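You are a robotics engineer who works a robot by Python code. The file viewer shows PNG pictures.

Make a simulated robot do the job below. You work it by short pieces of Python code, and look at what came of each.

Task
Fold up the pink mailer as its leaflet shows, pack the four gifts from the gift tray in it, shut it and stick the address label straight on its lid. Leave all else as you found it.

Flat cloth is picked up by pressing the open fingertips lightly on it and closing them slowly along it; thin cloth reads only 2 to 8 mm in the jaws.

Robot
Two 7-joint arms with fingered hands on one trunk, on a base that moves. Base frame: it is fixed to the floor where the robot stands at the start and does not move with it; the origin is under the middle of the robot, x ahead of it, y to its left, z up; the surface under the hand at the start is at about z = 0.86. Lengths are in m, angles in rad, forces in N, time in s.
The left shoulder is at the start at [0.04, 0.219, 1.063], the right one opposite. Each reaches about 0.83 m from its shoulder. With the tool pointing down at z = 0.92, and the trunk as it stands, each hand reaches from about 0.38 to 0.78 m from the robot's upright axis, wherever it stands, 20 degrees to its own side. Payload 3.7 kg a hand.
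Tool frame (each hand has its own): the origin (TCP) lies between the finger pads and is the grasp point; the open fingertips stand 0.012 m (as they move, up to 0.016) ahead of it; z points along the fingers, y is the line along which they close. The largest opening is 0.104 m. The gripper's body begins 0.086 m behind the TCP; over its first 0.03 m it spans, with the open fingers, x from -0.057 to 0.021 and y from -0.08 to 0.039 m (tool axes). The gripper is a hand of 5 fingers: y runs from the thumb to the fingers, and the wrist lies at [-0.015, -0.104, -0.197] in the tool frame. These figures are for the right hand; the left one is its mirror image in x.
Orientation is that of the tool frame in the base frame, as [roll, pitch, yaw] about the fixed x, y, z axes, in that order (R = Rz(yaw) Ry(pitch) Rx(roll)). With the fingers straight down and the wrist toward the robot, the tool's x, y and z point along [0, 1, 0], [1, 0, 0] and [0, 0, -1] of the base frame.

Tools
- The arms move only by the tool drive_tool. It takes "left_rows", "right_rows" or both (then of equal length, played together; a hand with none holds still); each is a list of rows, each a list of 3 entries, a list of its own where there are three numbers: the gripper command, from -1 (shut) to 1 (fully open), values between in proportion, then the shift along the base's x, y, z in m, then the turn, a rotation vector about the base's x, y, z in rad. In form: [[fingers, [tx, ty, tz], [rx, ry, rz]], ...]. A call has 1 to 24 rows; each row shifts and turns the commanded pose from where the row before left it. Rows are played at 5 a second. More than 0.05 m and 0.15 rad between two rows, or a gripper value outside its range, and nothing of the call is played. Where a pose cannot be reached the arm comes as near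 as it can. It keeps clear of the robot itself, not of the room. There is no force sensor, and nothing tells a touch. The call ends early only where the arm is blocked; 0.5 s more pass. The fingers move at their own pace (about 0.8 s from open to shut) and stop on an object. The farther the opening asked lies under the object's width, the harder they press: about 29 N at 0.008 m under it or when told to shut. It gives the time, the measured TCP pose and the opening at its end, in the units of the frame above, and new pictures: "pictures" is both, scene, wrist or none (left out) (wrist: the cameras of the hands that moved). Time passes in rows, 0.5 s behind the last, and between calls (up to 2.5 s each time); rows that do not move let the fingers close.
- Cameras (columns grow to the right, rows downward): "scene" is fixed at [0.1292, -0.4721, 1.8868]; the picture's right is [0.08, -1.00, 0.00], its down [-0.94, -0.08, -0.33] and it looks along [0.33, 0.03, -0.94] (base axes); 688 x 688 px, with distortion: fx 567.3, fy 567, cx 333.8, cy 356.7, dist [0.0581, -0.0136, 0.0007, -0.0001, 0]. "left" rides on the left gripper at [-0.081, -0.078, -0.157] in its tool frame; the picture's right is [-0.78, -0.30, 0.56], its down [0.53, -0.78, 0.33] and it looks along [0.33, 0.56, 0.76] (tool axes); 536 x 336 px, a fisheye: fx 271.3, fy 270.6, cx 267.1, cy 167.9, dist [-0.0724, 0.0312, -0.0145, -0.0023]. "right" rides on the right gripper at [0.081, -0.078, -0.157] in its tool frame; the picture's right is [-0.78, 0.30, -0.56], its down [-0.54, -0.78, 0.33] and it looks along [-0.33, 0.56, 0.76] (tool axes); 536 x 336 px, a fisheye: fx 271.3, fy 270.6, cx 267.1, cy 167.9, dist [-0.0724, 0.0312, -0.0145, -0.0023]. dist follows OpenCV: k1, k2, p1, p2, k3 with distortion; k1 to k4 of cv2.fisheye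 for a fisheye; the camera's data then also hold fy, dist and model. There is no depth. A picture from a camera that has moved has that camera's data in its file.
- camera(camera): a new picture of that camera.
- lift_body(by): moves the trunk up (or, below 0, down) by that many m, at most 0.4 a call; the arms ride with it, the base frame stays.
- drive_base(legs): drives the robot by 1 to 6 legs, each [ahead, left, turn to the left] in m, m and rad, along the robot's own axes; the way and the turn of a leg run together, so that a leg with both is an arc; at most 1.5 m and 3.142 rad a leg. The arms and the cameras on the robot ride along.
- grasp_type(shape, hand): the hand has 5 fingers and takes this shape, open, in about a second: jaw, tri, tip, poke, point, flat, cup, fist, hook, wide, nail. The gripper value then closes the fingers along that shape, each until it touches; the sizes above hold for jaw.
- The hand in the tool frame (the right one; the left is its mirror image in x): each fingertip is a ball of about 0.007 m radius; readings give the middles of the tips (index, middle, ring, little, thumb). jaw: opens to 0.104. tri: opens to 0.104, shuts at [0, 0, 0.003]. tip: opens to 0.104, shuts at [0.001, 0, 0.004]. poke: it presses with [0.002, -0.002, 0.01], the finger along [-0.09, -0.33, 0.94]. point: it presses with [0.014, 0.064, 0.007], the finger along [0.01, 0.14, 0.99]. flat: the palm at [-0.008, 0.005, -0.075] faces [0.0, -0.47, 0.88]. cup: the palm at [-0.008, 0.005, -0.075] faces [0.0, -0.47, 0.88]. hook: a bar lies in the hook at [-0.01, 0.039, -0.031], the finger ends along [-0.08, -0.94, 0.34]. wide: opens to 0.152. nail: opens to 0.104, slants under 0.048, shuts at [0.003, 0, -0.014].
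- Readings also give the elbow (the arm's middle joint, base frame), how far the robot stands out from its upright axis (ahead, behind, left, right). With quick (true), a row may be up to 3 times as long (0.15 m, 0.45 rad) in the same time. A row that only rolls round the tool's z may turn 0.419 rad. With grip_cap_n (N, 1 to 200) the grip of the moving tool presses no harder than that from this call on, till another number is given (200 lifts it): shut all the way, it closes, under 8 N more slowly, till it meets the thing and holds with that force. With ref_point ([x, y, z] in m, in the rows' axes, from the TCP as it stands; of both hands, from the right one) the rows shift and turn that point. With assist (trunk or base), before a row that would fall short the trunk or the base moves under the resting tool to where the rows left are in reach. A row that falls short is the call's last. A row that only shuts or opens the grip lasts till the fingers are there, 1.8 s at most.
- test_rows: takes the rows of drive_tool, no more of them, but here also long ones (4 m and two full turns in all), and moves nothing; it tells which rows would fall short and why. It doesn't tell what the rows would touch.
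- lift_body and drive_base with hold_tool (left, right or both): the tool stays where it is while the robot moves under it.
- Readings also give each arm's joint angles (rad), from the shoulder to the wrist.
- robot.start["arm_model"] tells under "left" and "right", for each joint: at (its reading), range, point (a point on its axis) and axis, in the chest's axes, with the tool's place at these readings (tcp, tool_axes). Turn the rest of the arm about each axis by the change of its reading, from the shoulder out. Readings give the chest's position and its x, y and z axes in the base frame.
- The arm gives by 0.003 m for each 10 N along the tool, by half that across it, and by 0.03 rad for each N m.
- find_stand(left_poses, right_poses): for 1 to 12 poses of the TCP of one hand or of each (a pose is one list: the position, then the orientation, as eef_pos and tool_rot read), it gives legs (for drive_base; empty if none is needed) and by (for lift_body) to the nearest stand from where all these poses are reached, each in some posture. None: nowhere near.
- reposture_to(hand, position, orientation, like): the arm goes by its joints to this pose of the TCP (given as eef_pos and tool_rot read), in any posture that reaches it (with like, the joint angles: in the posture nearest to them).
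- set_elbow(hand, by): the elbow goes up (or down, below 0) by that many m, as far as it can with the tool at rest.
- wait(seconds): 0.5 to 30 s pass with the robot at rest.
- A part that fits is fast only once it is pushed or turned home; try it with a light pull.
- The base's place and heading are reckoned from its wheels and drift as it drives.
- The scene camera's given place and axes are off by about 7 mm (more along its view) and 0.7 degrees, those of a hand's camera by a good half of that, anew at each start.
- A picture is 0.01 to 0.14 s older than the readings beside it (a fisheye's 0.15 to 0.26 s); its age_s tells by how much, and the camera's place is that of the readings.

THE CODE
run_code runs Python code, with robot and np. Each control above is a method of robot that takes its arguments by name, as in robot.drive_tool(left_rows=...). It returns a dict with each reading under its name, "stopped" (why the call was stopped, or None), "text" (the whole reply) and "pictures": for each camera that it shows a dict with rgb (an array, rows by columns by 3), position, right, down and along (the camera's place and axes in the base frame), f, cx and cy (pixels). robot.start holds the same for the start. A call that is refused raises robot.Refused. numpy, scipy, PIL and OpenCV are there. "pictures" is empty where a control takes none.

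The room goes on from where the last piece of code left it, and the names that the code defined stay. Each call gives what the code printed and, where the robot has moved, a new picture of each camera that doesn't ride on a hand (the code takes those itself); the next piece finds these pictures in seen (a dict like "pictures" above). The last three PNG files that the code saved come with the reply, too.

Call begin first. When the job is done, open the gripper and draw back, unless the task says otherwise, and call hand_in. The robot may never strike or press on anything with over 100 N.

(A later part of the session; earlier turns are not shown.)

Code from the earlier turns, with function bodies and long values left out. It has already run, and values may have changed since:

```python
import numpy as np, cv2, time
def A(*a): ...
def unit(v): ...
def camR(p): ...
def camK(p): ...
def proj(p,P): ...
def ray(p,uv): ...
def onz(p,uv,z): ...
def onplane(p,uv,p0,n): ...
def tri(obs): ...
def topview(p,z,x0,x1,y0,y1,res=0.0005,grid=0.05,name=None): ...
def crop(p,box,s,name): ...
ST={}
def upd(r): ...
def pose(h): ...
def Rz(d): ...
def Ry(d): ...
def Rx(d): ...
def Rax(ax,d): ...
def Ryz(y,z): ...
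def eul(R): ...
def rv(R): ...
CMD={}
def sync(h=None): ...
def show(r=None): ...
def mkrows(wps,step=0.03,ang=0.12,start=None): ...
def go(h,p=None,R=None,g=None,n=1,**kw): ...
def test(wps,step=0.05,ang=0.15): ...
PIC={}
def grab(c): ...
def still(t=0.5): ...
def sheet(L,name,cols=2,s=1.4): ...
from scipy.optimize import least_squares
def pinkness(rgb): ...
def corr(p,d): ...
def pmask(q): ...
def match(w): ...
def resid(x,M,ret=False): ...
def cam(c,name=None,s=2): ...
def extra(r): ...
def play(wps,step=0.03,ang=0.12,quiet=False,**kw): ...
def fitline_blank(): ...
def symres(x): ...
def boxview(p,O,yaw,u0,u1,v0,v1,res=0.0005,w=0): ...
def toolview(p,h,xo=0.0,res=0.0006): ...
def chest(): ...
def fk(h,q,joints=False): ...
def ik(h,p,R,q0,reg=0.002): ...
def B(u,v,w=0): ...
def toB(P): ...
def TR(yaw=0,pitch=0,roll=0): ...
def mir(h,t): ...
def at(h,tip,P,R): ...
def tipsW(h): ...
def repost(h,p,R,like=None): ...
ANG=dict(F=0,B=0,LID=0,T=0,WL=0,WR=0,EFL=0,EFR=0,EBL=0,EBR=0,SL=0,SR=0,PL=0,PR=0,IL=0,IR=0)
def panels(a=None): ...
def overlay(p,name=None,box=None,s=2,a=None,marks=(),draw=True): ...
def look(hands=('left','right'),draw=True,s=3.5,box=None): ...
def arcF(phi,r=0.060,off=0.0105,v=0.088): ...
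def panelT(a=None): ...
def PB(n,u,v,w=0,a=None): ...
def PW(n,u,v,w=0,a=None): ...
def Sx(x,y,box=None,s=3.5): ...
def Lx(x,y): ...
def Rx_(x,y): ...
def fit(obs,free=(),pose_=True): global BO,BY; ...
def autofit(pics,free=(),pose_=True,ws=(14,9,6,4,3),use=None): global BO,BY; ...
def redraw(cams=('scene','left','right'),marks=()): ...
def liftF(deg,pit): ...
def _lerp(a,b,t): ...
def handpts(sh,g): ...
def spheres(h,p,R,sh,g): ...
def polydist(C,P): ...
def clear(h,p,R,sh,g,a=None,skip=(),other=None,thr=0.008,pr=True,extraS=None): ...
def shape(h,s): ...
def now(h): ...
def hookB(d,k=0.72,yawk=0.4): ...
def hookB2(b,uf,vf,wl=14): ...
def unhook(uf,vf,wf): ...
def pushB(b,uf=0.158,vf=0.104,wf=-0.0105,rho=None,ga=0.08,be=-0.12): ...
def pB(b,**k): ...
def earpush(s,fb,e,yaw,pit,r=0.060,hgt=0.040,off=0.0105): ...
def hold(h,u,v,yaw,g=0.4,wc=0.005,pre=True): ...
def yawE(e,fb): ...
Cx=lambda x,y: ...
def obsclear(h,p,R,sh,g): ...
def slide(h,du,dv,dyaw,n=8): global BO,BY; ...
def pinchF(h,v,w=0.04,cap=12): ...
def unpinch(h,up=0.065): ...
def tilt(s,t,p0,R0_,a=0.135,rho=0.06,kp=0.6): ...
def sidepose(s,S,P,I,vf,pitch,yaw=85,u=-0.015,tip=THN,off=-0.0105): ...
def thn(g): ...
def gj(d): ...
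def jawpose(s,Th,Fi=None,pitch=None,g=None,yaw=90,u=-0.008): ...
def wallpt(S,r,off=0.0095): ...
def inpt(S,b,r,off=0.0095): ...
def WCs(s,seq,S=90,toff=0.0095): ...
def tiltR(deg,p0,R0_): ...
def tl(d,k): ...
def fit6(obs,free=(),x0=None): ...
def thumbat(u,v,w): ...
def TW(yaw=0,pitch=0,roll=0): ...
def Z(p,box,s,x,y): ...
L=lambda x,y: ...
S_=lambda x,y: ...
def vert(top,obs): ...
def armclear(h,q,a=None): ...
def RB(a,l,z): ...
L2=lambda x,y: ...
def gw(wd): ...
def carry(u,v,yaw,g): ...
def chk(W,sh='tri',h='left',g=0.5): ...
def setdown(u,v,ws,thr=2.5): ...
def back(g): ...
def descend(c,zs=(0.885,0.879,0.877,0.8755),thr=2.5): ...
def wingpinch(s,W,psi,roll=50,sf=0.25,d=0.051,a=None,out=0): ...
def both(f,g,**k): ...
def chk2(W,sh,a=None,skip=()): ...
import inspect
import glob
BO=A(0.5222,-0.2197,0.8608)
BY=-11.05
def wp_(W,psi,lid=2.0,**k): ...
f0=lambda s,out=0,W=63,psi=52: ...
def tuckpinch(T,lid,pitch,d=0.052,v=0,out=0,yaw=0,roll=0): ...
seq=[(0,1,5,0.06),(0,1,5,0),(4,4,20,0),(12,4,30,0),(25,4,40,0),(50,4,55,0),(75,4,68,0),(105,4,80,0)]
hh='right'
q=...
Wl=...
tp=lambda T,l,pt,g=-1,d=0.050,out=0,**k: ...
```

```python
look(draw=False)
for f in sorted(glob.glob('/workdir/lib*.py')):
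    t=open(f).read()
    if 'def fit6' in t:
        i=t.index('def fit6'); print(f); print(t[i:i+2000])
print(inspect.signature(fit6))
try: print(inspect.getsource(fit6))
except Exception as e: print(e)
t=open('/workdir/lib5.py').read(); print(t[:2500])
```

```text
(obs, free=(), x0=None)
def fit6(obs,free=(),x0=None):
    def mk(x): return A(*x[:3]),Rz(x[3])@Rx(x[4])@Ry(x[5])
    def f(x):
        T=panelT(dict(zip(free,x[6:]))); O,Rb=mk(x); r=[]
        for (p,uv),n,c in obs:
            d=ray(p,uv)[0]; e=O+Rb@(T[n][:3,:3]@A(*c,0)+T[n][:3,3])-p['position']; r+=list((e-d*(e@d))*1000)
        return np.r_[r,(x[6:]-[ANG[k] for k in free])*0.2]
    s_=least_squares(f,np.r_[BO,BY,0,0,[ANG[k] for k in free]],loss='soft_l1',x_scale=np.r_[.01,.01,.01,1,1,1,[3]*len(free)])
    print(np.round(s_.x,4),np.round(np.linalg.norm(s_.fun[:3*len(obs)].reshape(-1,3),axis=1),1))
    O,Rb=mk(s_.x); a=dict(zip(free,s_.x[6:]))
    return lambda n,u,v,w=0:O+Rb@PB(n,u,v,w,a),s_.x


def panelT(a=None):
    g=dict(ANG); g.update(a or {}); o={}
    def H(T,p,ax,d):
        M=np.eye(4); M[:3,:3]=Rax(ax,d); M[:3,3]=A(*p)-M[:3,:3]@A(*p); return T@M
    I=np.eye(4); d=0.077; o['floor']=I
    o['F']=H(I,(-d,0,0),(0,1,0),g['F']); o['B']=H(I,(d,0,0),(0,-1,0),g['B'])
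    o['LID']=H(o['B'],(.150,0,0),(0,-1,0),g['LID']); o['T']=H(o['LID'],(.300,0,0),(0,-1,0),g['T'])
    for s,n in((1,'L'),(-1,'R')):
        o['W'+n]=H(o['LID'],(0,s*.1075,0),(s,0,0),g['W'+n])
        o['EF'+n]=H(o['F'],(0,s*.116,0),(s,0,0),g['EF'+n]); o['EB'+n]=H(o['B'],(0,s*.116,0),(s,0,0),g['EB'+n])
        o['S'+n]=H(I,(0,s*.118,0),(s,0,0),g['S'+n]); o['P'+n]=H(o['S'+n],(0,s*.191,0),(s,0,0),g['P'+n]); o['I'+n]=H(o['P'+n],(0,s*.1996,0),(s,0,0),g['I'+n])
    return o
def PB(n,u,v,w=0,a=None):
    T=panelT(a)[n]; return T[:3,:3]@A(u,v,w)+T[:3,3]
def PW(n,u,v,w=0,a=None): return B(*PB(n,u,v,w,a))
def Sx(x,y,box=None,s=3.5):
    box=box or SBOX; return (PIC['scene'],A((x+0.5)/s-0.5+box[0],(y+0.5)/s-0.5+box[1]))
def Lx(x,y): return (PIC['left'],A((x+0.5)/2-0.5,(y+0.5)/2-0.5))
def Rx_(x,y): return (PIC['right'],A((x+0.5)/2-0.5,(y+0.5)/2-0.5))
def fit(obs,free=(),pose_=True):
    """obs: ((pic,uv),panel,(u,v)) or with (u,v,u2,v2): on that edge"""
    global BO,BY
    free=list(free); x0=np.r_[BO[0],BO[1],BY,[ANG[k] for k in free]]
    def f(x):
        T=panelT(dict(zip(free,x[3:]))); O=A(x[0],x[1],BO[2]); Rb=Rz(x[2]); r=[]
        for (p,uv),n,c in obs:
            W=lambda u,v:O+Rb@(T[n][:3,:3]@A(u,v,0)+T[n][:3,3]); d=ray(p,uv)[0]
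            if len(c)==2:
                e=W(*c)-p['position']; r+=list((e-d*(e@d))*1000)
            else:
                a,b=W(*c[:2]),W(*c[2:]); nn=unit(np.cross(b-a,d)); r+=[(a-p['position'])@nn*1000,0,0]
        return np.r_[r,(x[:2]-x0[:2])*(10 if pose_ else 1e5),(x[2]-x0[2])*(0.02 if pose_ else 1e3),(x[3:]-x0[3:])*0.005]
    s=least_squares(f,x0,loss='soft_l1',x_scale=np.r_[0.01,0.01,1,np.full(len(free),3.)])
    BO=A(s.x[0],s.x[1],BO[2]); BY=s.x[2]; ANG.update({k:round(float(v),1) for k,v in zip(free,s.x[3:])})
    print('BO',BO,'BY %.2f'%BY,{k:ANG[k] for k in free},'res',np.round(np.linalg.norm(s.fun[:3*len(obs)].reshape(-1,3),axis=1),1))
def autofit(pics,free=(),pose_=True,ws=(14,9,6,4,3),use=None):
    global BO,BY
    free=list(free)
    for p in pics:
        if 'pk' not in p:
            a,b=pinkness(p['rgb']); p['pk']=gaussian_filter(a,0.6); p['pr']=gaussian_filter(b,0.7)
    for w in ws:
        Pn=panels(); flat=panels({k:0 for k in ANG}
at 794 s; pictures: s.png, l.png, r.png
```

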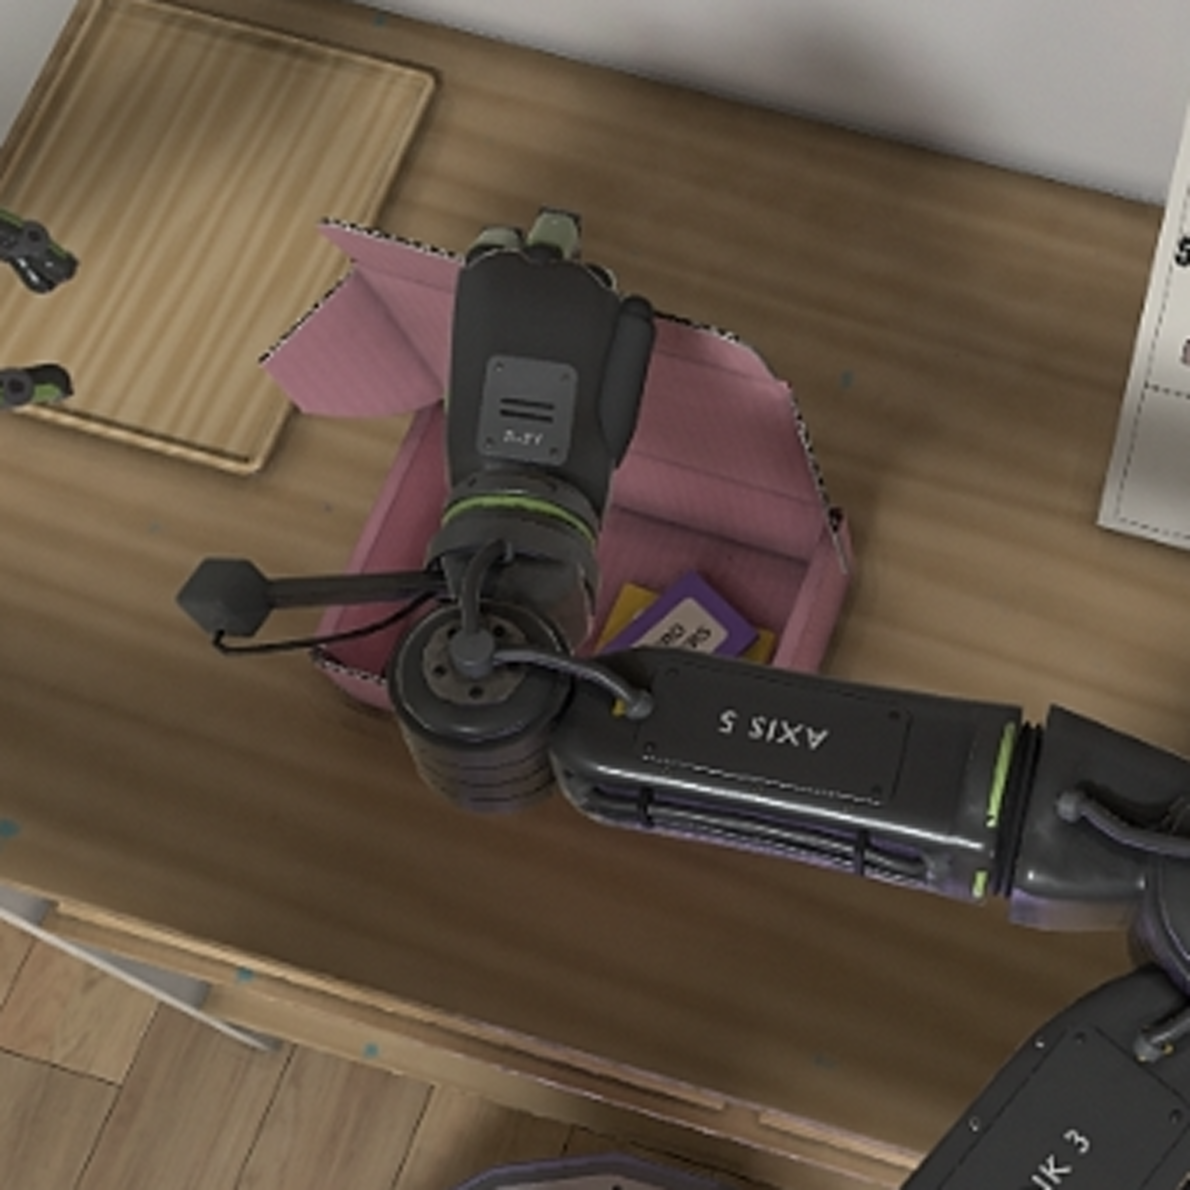

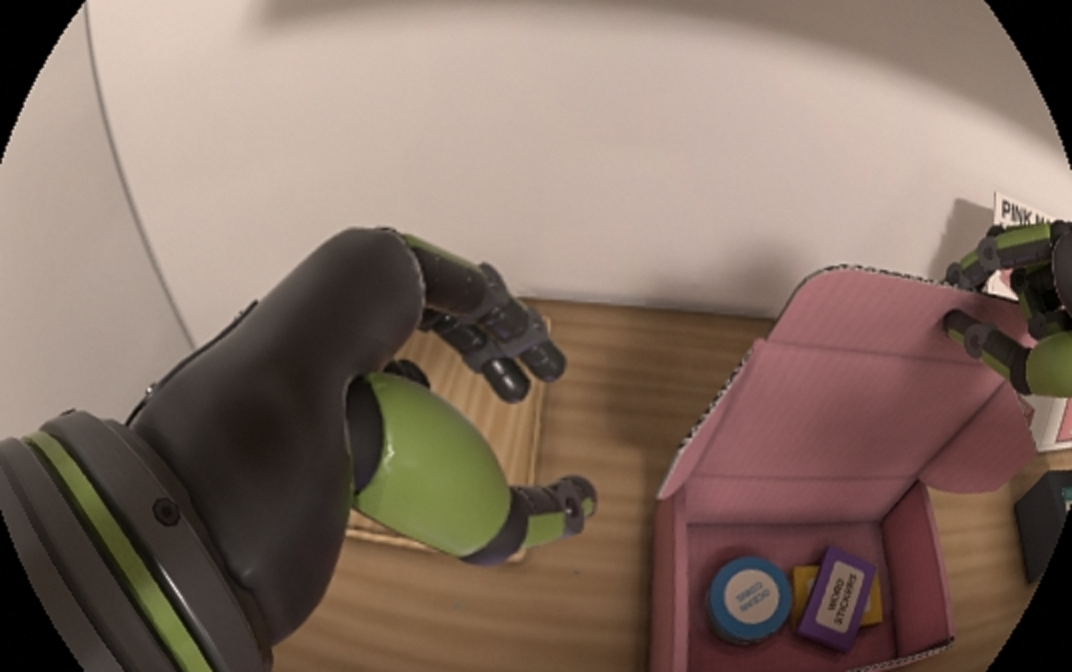

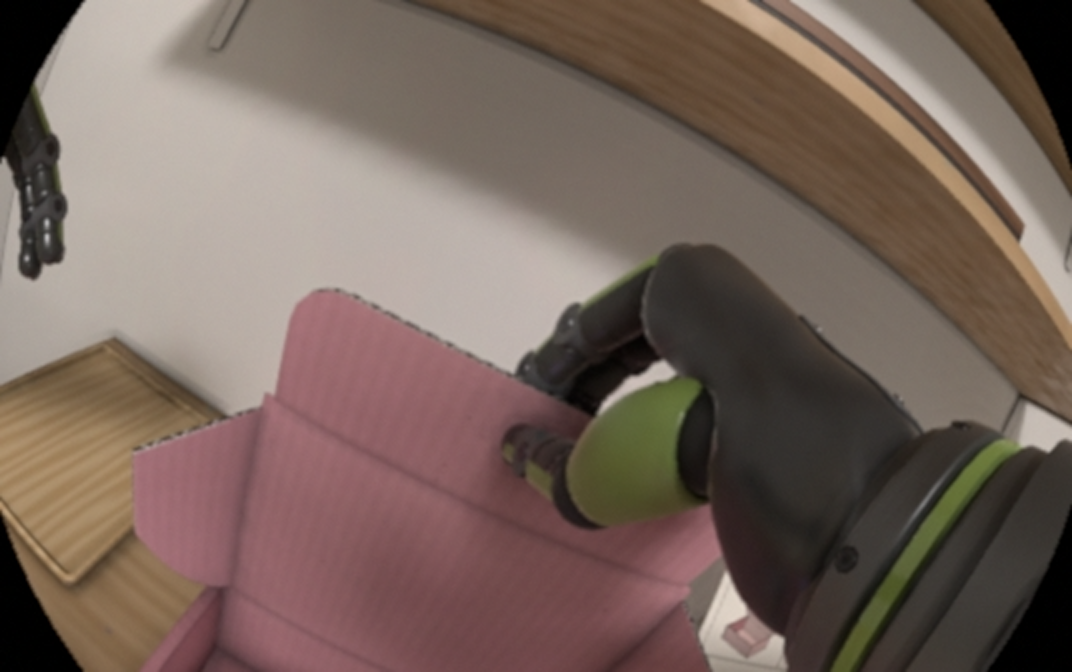

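```python
def fit6(obs,free=(),x0=None,flat=False):
    def mk(x): return A(*x[:3]),Rz(x[3])@Rx(x[4])@Ry(x[5])
    def f(x):
        T=panelT(dict(zip(free,x[6:]))); O,Rb=mk(x); r=[]
        for (p,uv),n,c in obs:
            d=ray(p,uv)[0]; W=lambda u,v:O+Rb@(T[n][:3,:3]@A(u,v,0)+T[n][:3,3])
            if len(c)==2:
                e=W(*c)-p['position']; r+=list((e-d*(e@d))*1000)
            else:
                a,b=W(*c[:2]),W(*c[2:]); nn=unit(np.cross(b-a,d)); r+=[(a-p['position'])@nn*1000,0,0]
        return np.r_[r,(x[6:]-[ANG[k] for k in free])*0.02,(x[4:6]*100 if flat else [0,0]),(x[2]-BO[2])*(1e4 if flat else 0)]
    s_=least_squares(f,np.r_[BO,BY,0,0,[ANG[k] for k in free]],loss='soft_l1',x_scale=np.r_[.01,.01,.01,1,1,1,[3]*len(free)])
    print('O',np.round(s_.x[:3],4),'yaw,rx,ry',np.round(s_.x[3:6],1),dict(zip(free,np.round(s_.x[6:],1))),np.round(np.linalg.norm(s_.fun[:3*len(obs)].reshape(-1,3),axis=1),1))
    O,Rb=mk(s_.x); a=dict(zip(free,s_.x[6:]))
    return lambda n,u,v,w=0:O+Rb@PB(n,u,v,w,a),s_.x
TE=(0.368,-0.08,0.368,0.08)
obs=[(Sx(261,360),'WL',(0.271,0.172)),(Sx(298,411),'WL',(0.219,0.172)),(Sx(789,383),'LID',(0.300,-0.1075)),(Sx(312,655),'F',(-0.1485,0.118)),
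(Lx(760,340),'LID',(0.3,0.1075)),(Lx(660,497),'WL',(0.219,0.172)),(Lx(690,524),'floor',(0.077,0.110)),(Lx(880,521),'floor',(0.077,-0.110)),(Lx(953,641),'F',(-0.1485,-0.118)),(Lx(918,477),'LID',(0.15,-0.1075)),(Lx(690,476),'LID',(0.15,0.1075)),
(Rx_(268,393),'LID',(0.3,0.1075)),(Rx_(133,452),'WL',(0.271,0.172)),(Rx_(228,586),'LID',(0.15,0.1075)),(Rx_(690,584),'LID',(0.3,-0.1075)),
(Rx_(400,319),'T',TE),(Rx_(480,357),'T',TE),(Lx(900,274),'T',TE),(Sx(400,238),'T',TE),(Sx(700,328),'T',TE)]
F6,x6=fit6(obs,['LID','T','WL'])
for c in[(0.077,0.118),(0.077,-0.118),(-0.077,0.118),(-0.077,-0.118)]: print(np.round(F6('floor',*c),4))
print(np.round(toB(F6('LID',0.3,0)),4),np.round(toB(F6('T',0.368,0)),4))
```

```text
O [ 0.5292 -0.2229  0.8633] yaw,rx,ry [-13.6  -0.6  -0.3] {'LID': np.float64(7.4), 'T': np.float64(12.8), 'WL': np.float64(54.6)} [ 1.5  2.9  0.9  3.9  2.6  0.7 20.2  0.5  6.8  1.7  0.8  1.1  1.4  2.1  1.6  0.7  0.2  0.1  1.   0.4]
[ 0.6318 -0.1264  0.8624]
[ 0.5763 -0.3557  0.8648]
[ 0.4821 -0.0902  0.8617]
[ 0.4266 -0.3195  0.8641]
[ 0.0746 -0.0038  0.2253] [ 0.0552 -0.0018  0.2905]
at 794 s; pictures: none, as the robot has not moved
```

```python
BO=A(0.5285,-0.2225,0.8608); BY=-11.5
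play([tp(35,5,47,n=2),tp(45,5,52,n=2),tp(55,5,57,n=2)],step=0.006,ang=0.07)
print(np.round(toB(tipsW('right')),4))
ANG.update(T=48,LID=6)
look()
```

```text
L [ 0.5607 -0.0129  1.112 ] [167.2  39.8  92.4] open 0.0333  err [0.9 1.8 1.2] ang 0.5 q [ 0.78  1.31 -0.54  2.36  0.93 -1.09  1.61] elb [0.28 0.34 1.14]
R [ 0.5633 -0.2298  1.1202] [121.6  -8.1  91. ] open 0.0033  err [0.5 0.5 6. ] ang 0.5 q [ 1.44  0.46 -1.68  2.21 -0.28 -1.56  1.78] elb [ 0.32 -0.54  1.16]
t 795.6 stopped None
[[ 0.042   0.0102  0.2678]
 [ 0.045  -0.0096  0.2619]
 [-0.0139 -0.0406  0.2864]
 [-0.0173 -0.0547  0.2863]
 [ 0.0338  0.0003  0.2572]]
at 796 s; pictures: scene, s.png, l.png, r.png
```

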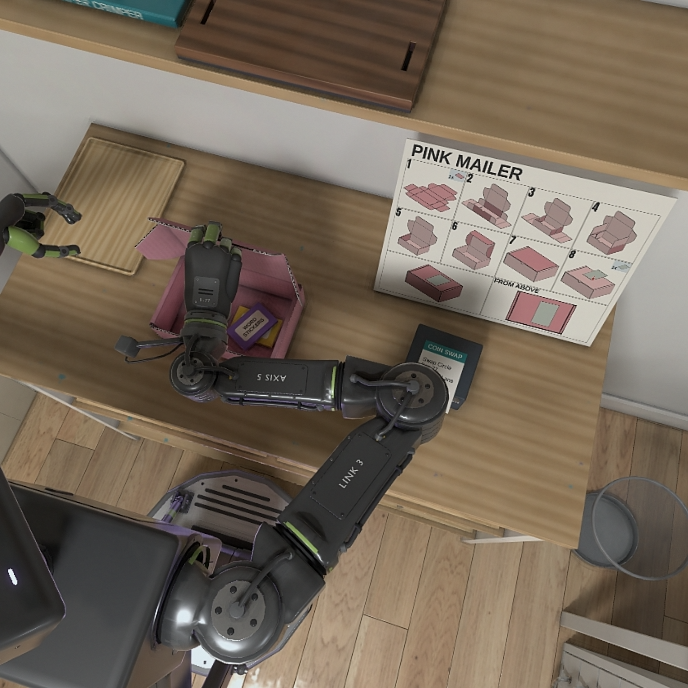

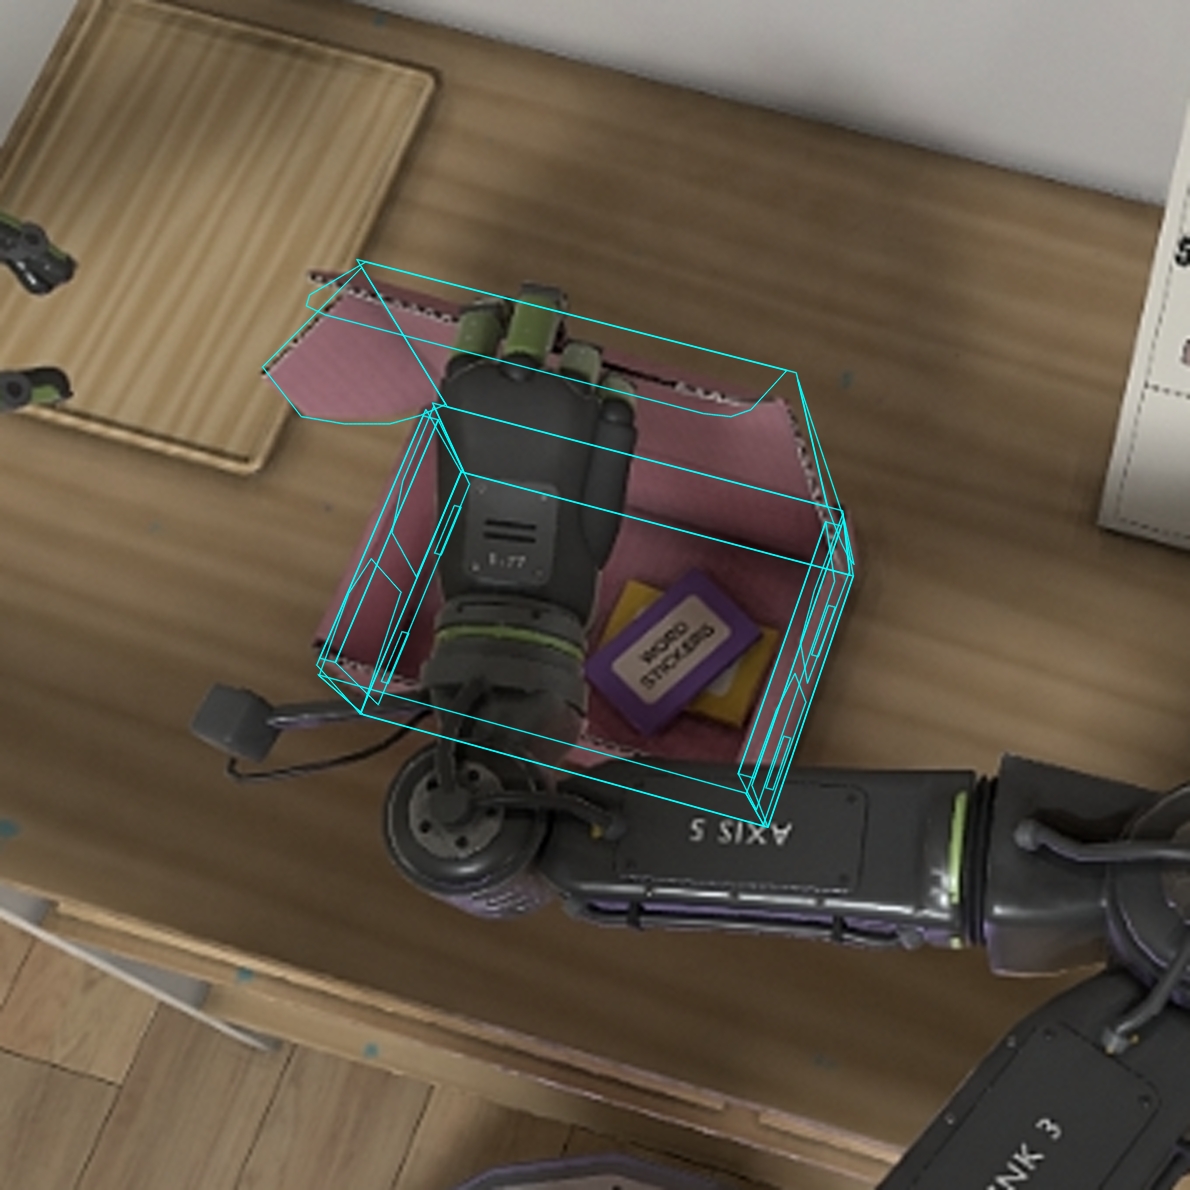

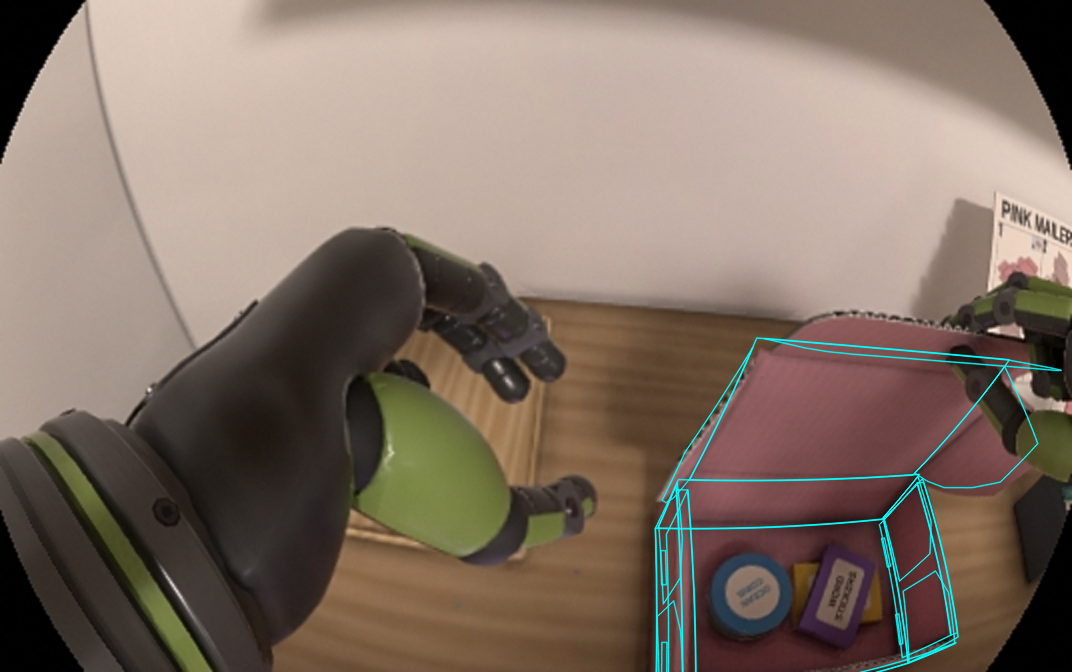

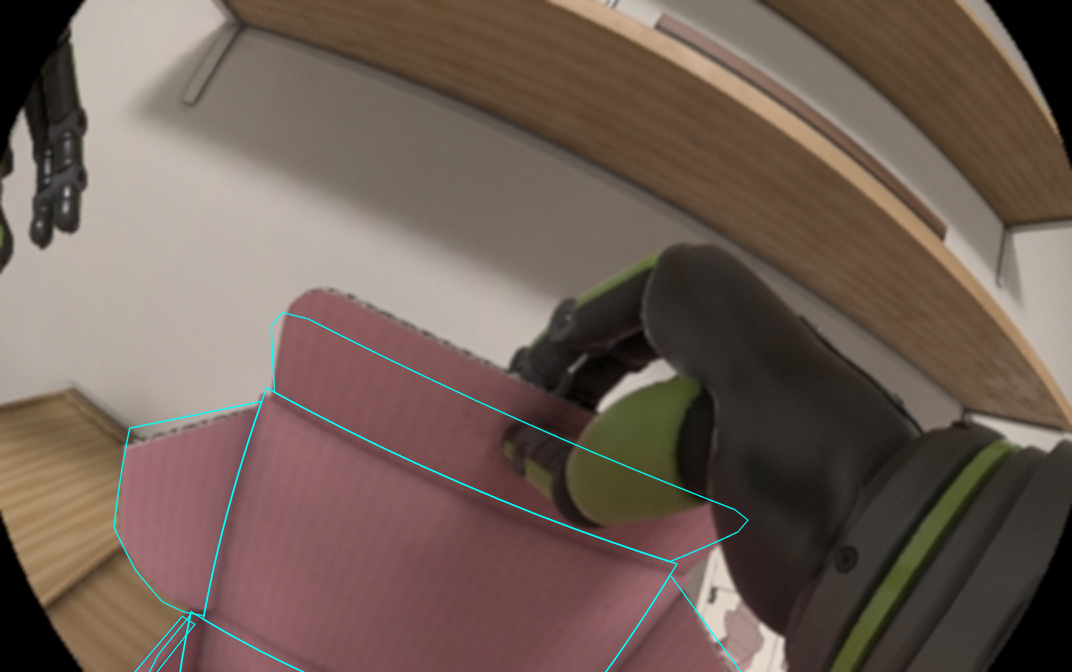

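```python
ANG.update(T=33,LID=10)
autofit([PIC['left'],PIC['right'],PIC['scene']],['LID','T','B'],pose_=True,ws=(14,9,6,4,3))
look()
```

```text
BO [ 0.5334 -0.2213  0.8608] BY -13.53 {'LID': 13.0, 'T': 24.5, 'B': 85.4} n 542 med 0.57
at 796 s; pictures: s.png, l.png, r.png
```

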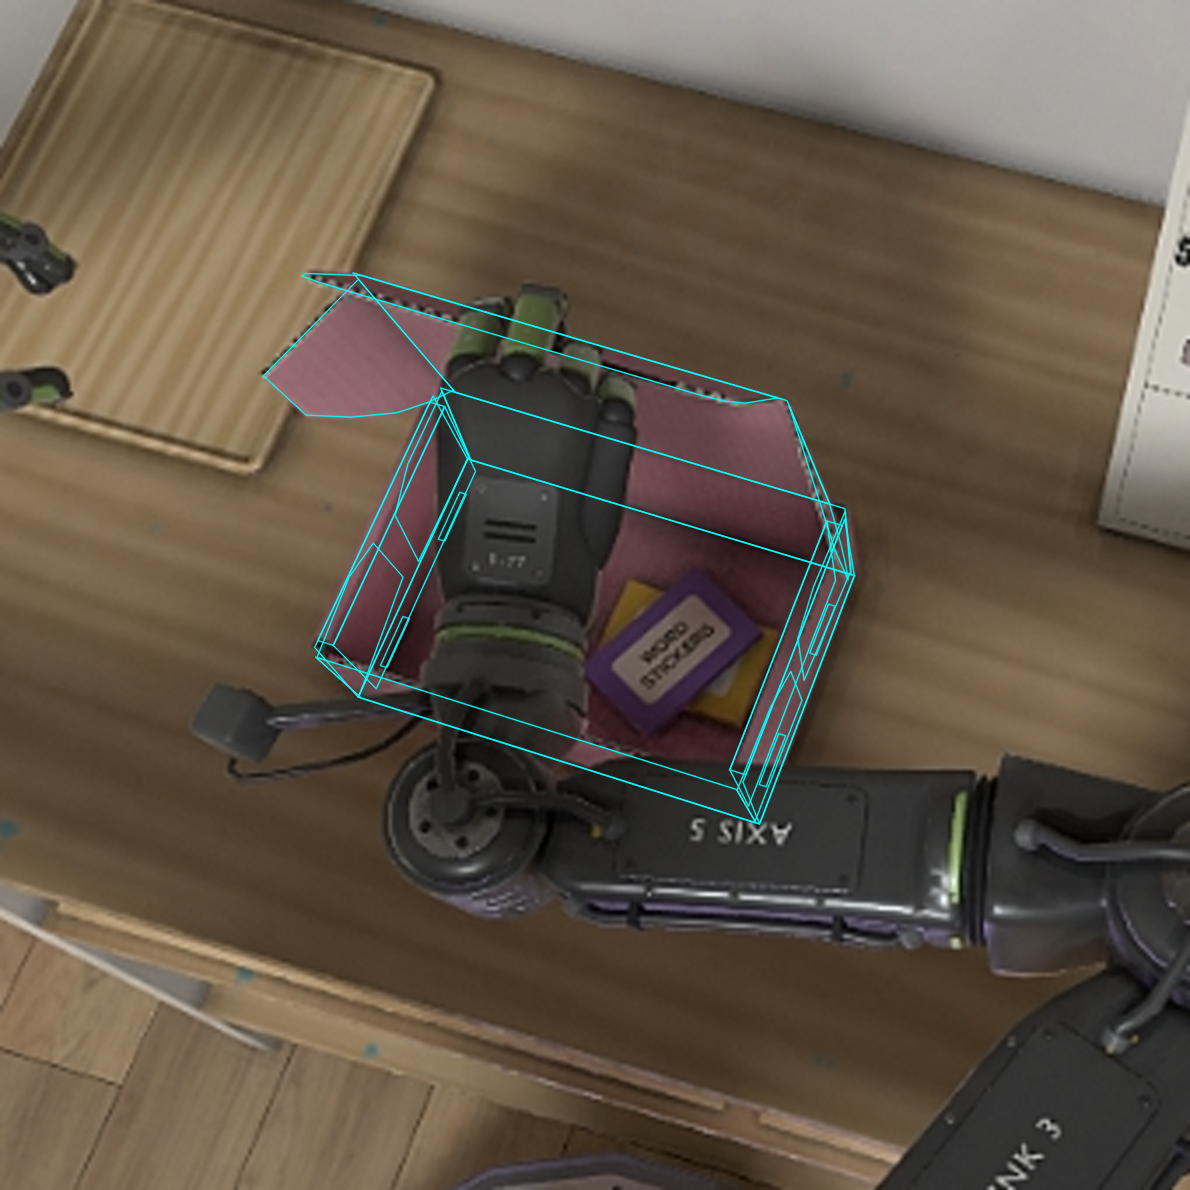

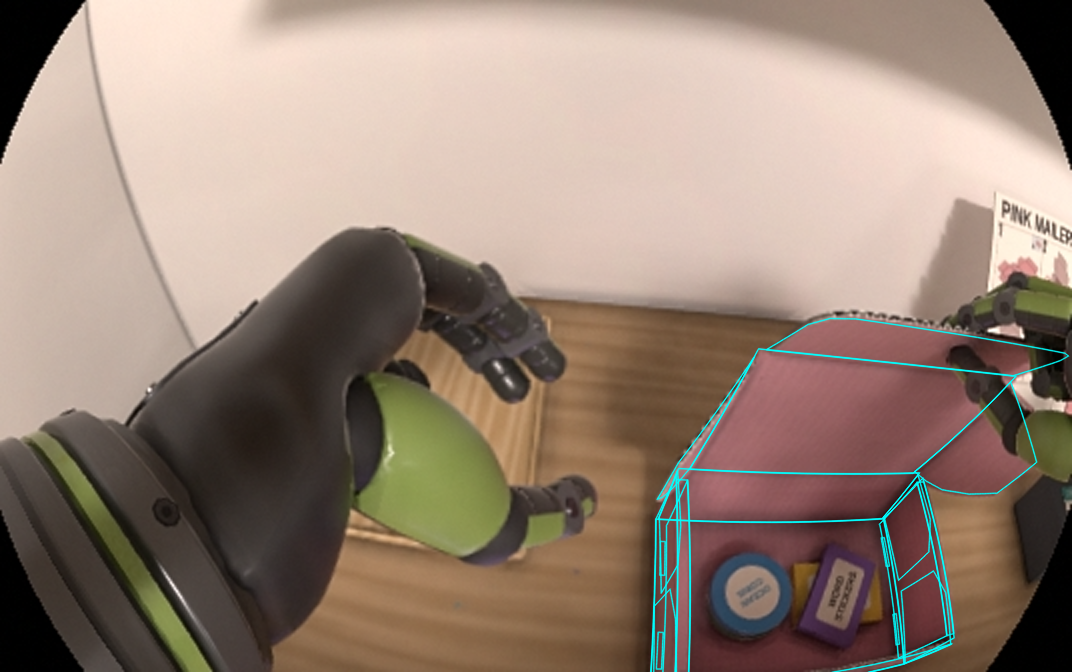

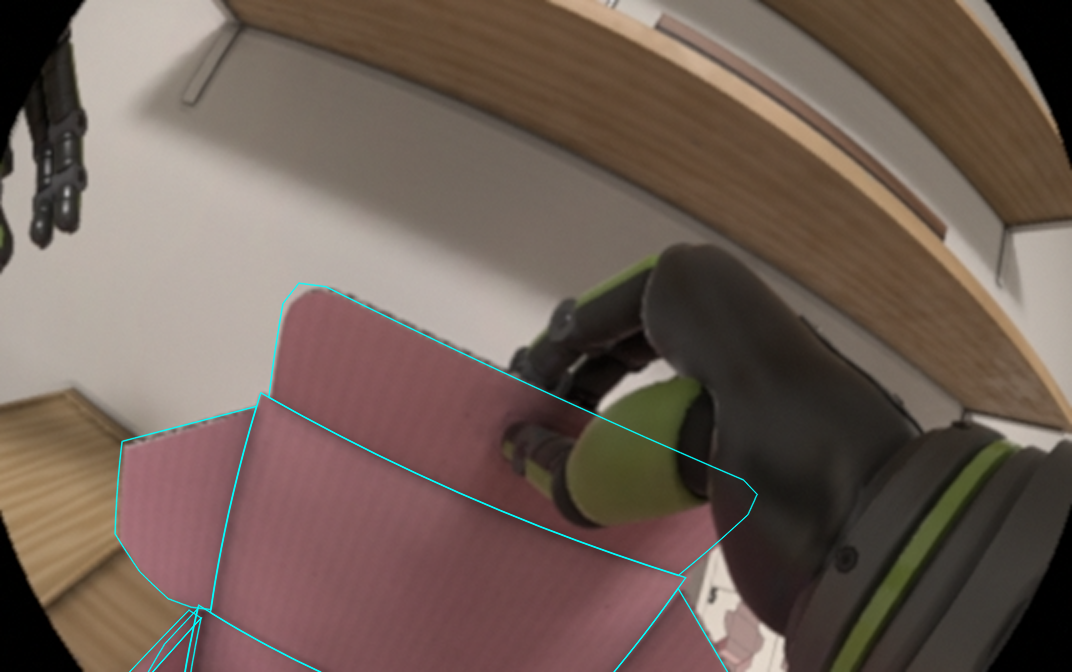

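```python
BY=-12.8
play([tp(62,6,62,n=2,d=0.048),tp(70,6,66,n=2,d=0.048),tp(80,6,71,n=2,d=0.048)],step=0.006,ang=0.07)
print(np.round(toB(tipsW('right')),4))
ANG.update(T=65,LID=9)
cam('left');cam('right');cam('scene')
autofit([PIC['left'],PIC['right'],PIC['scene']],['LID','T'],pose_=True,ws=(14,9,6,4,3))
look()
```

```text
L [ 0.5616 -0.0135  1.1102] [167.2  39.8  92.4] open 0.0333  err [ 1.8  1.2 -0.6] ang 0.6 q [ 0.79  1.31 -0.53  2.36  0.94 -1.09  1.6 ] elb [0.28 0.35 1.14]
R [ 0.5625 -0.2295  1.0975] [108.2  -5.3  91. ] open 0.0022  err [ 0.7 -1.   4.4] ang 0.7 q [ 1.36  0.41 -1.85  2.12 -0.68 -1.64  1.86] elb [ 0.32 -0.53  1.12]
t 797.3 stopped None
[[ 0.0332  0.008   0.2433]
 [ 0.0369 -0.0084  0.2415]
 [-0.0245 -0.0417  0.251 ]
 [-0.0279 -0.0558  0.25  ]
 [ 0.0301 -0.0011  0.2324]]
BO [ 0.5344 -0.2215  0.8608] BY -13.22 {'LID': 5.9, 'T': 61.8} n 713 med 0.51
at 797 s; pictures: scene, s.png, l.png, r.png
```

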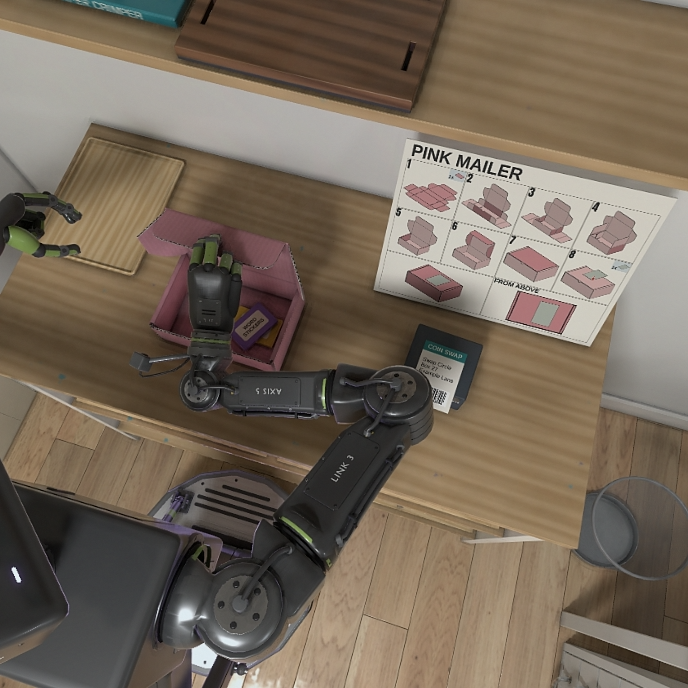

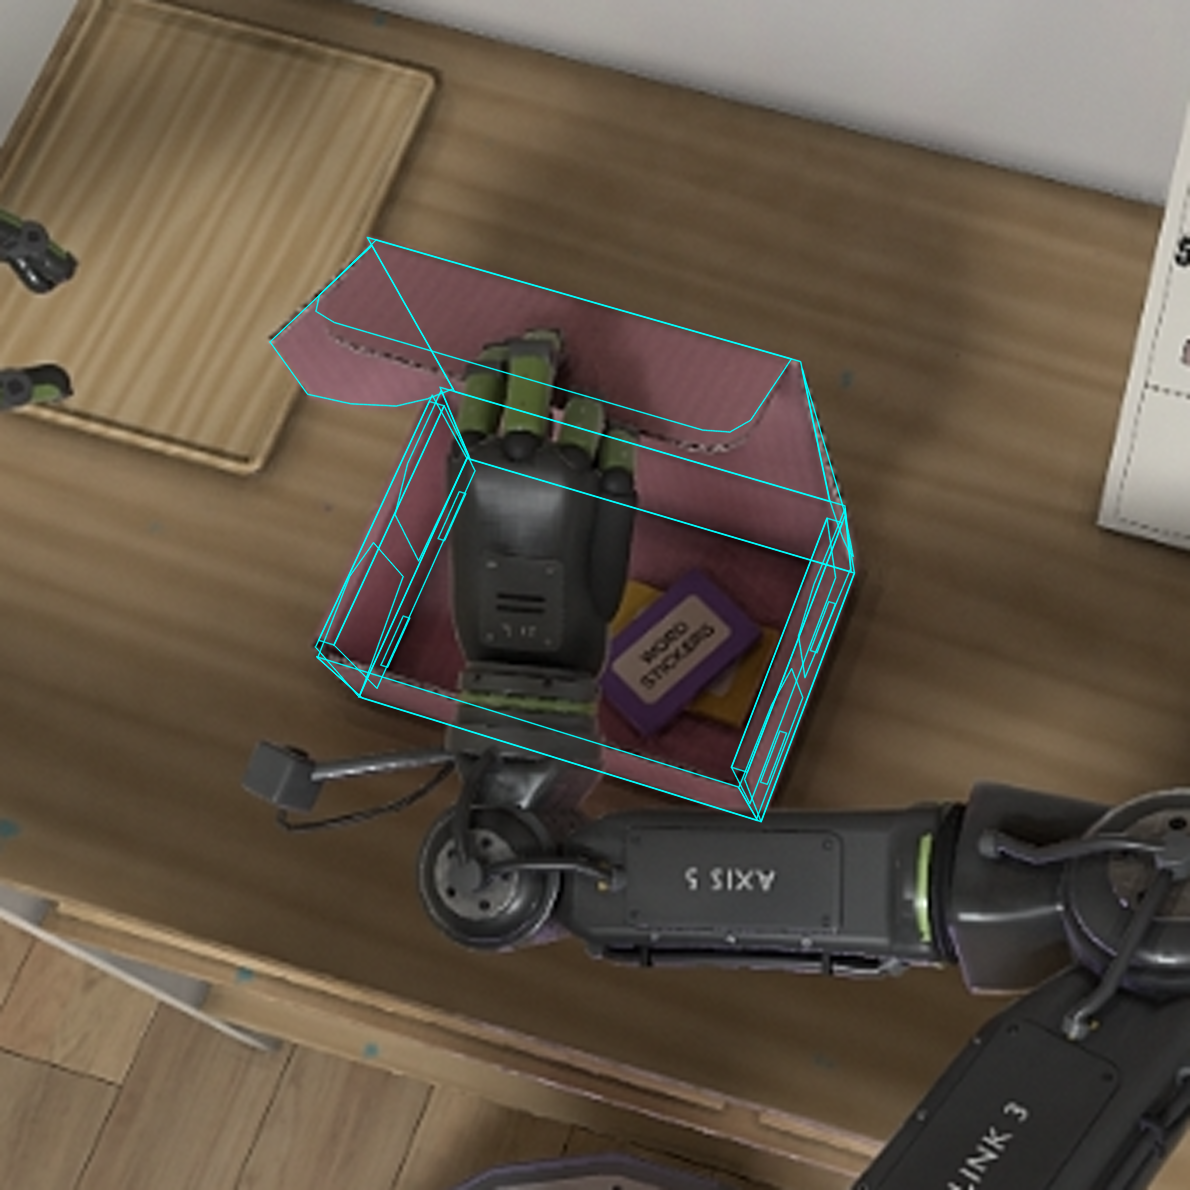

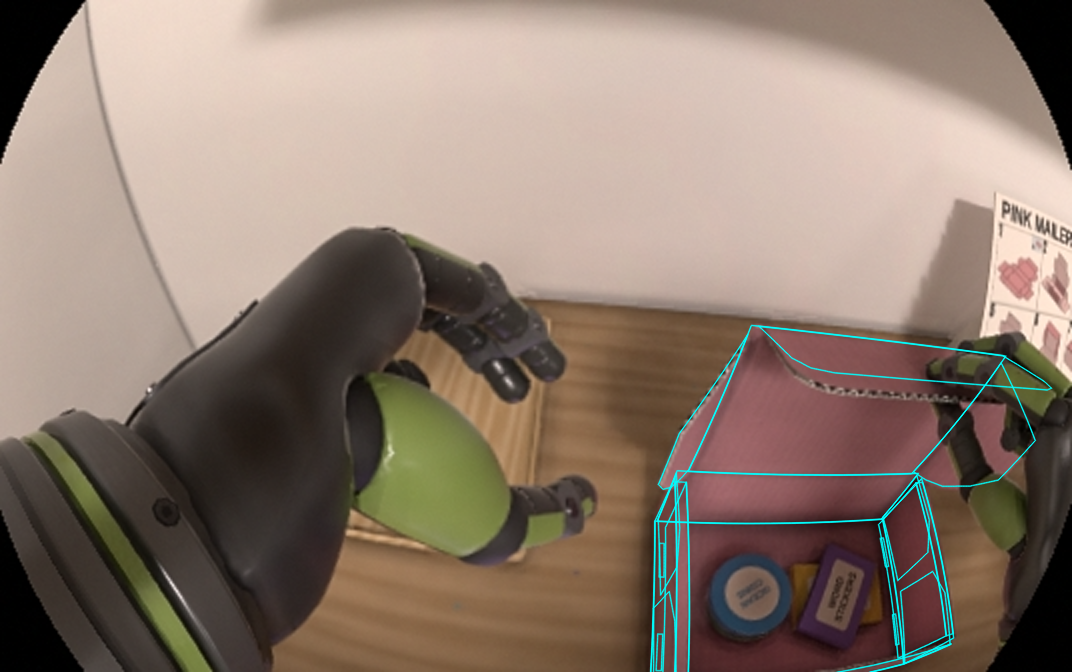

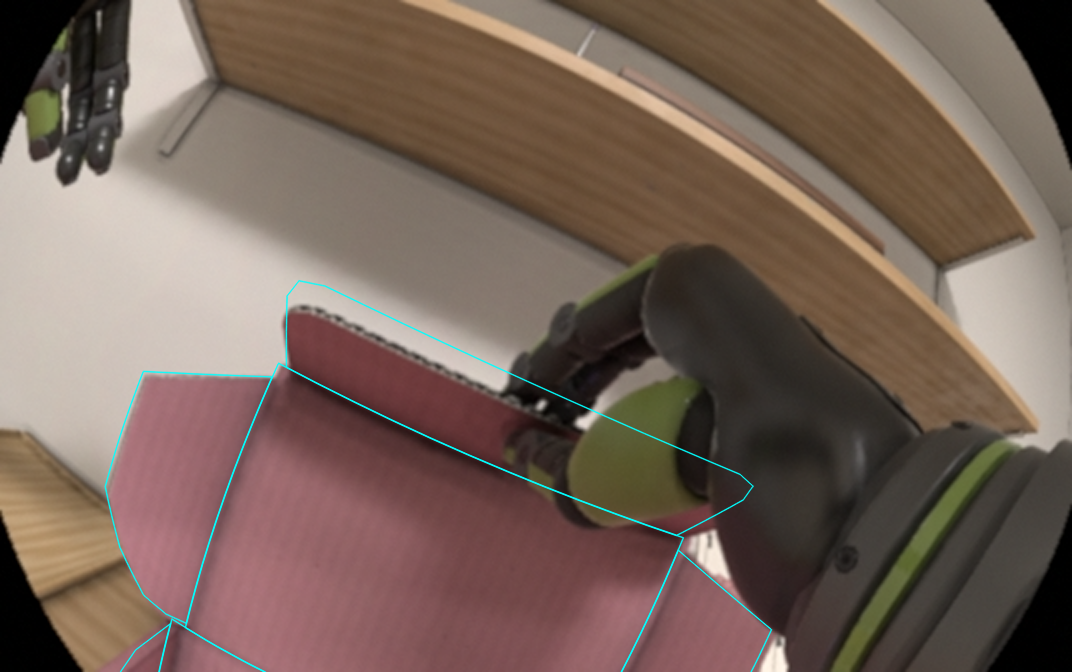

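```python
Wl=[tp(90,7,75,n=2,d=0.048),tp(99,7,79,n=2,d=0.048),tp(107,7,82,n=2,d=0.048)]
test(Wl); chk2(Wl,'tri',a={'T':100,'LID':7},skip=('t3','i3','m3','t2','i2','m2'))
play(Wl,step=0.006,ang=0.07)
print(np.round(toB(tipsW('right')),4))
ANG.update(T=100,LID=7)
look()
```

```text
every row is in reach
right fingertips at the last pose, as now bent (base frame): [[0.567, -0.22, 1.075], [0.568, -0.237, 1.075], [0.499, -0.256, 1.072], [0.494, -0.268, 1.071], [0.564, -0.229, 1.064]]
right hand (4.7, 'r2', 'T') arm 53 err 0.0 elbow z 1.1 printer 256
L [ 0.5615 -0.0133  1.1101] [167.2  39.8  92.4] open 0.0333  err [ 1.7  1.4 -0.7] ang 0.6 q [ 0.79  1.31 -0.53  2.36  0.94 -1.09  1.6 ] elb [0.28 0.35 1.14]
R [ 0.5617 -0.2288  1.0743] [96.8 -2.6 91.3] open 0.0012  err [ 0.3 -0.2  5. ] ang 1.1 q [ 1.28  0.37 -1.97  1.96 -0.98 -1.7   1.94] elb [ 0.32 -0.52  1.1 ]
t 799.0 stopped None
[[ 0.0279  0.0106  0.2189]
 [ 0.0335 -0.0062  0.2206]
 [-0.0281 -0.0411  0.2164]
 [-0.0312 -0.0552  0.2147]
 [ 0.0297  0.0001  0.2075]]
at 799 s; pictures: scene, s.png, l.png, r.png
```

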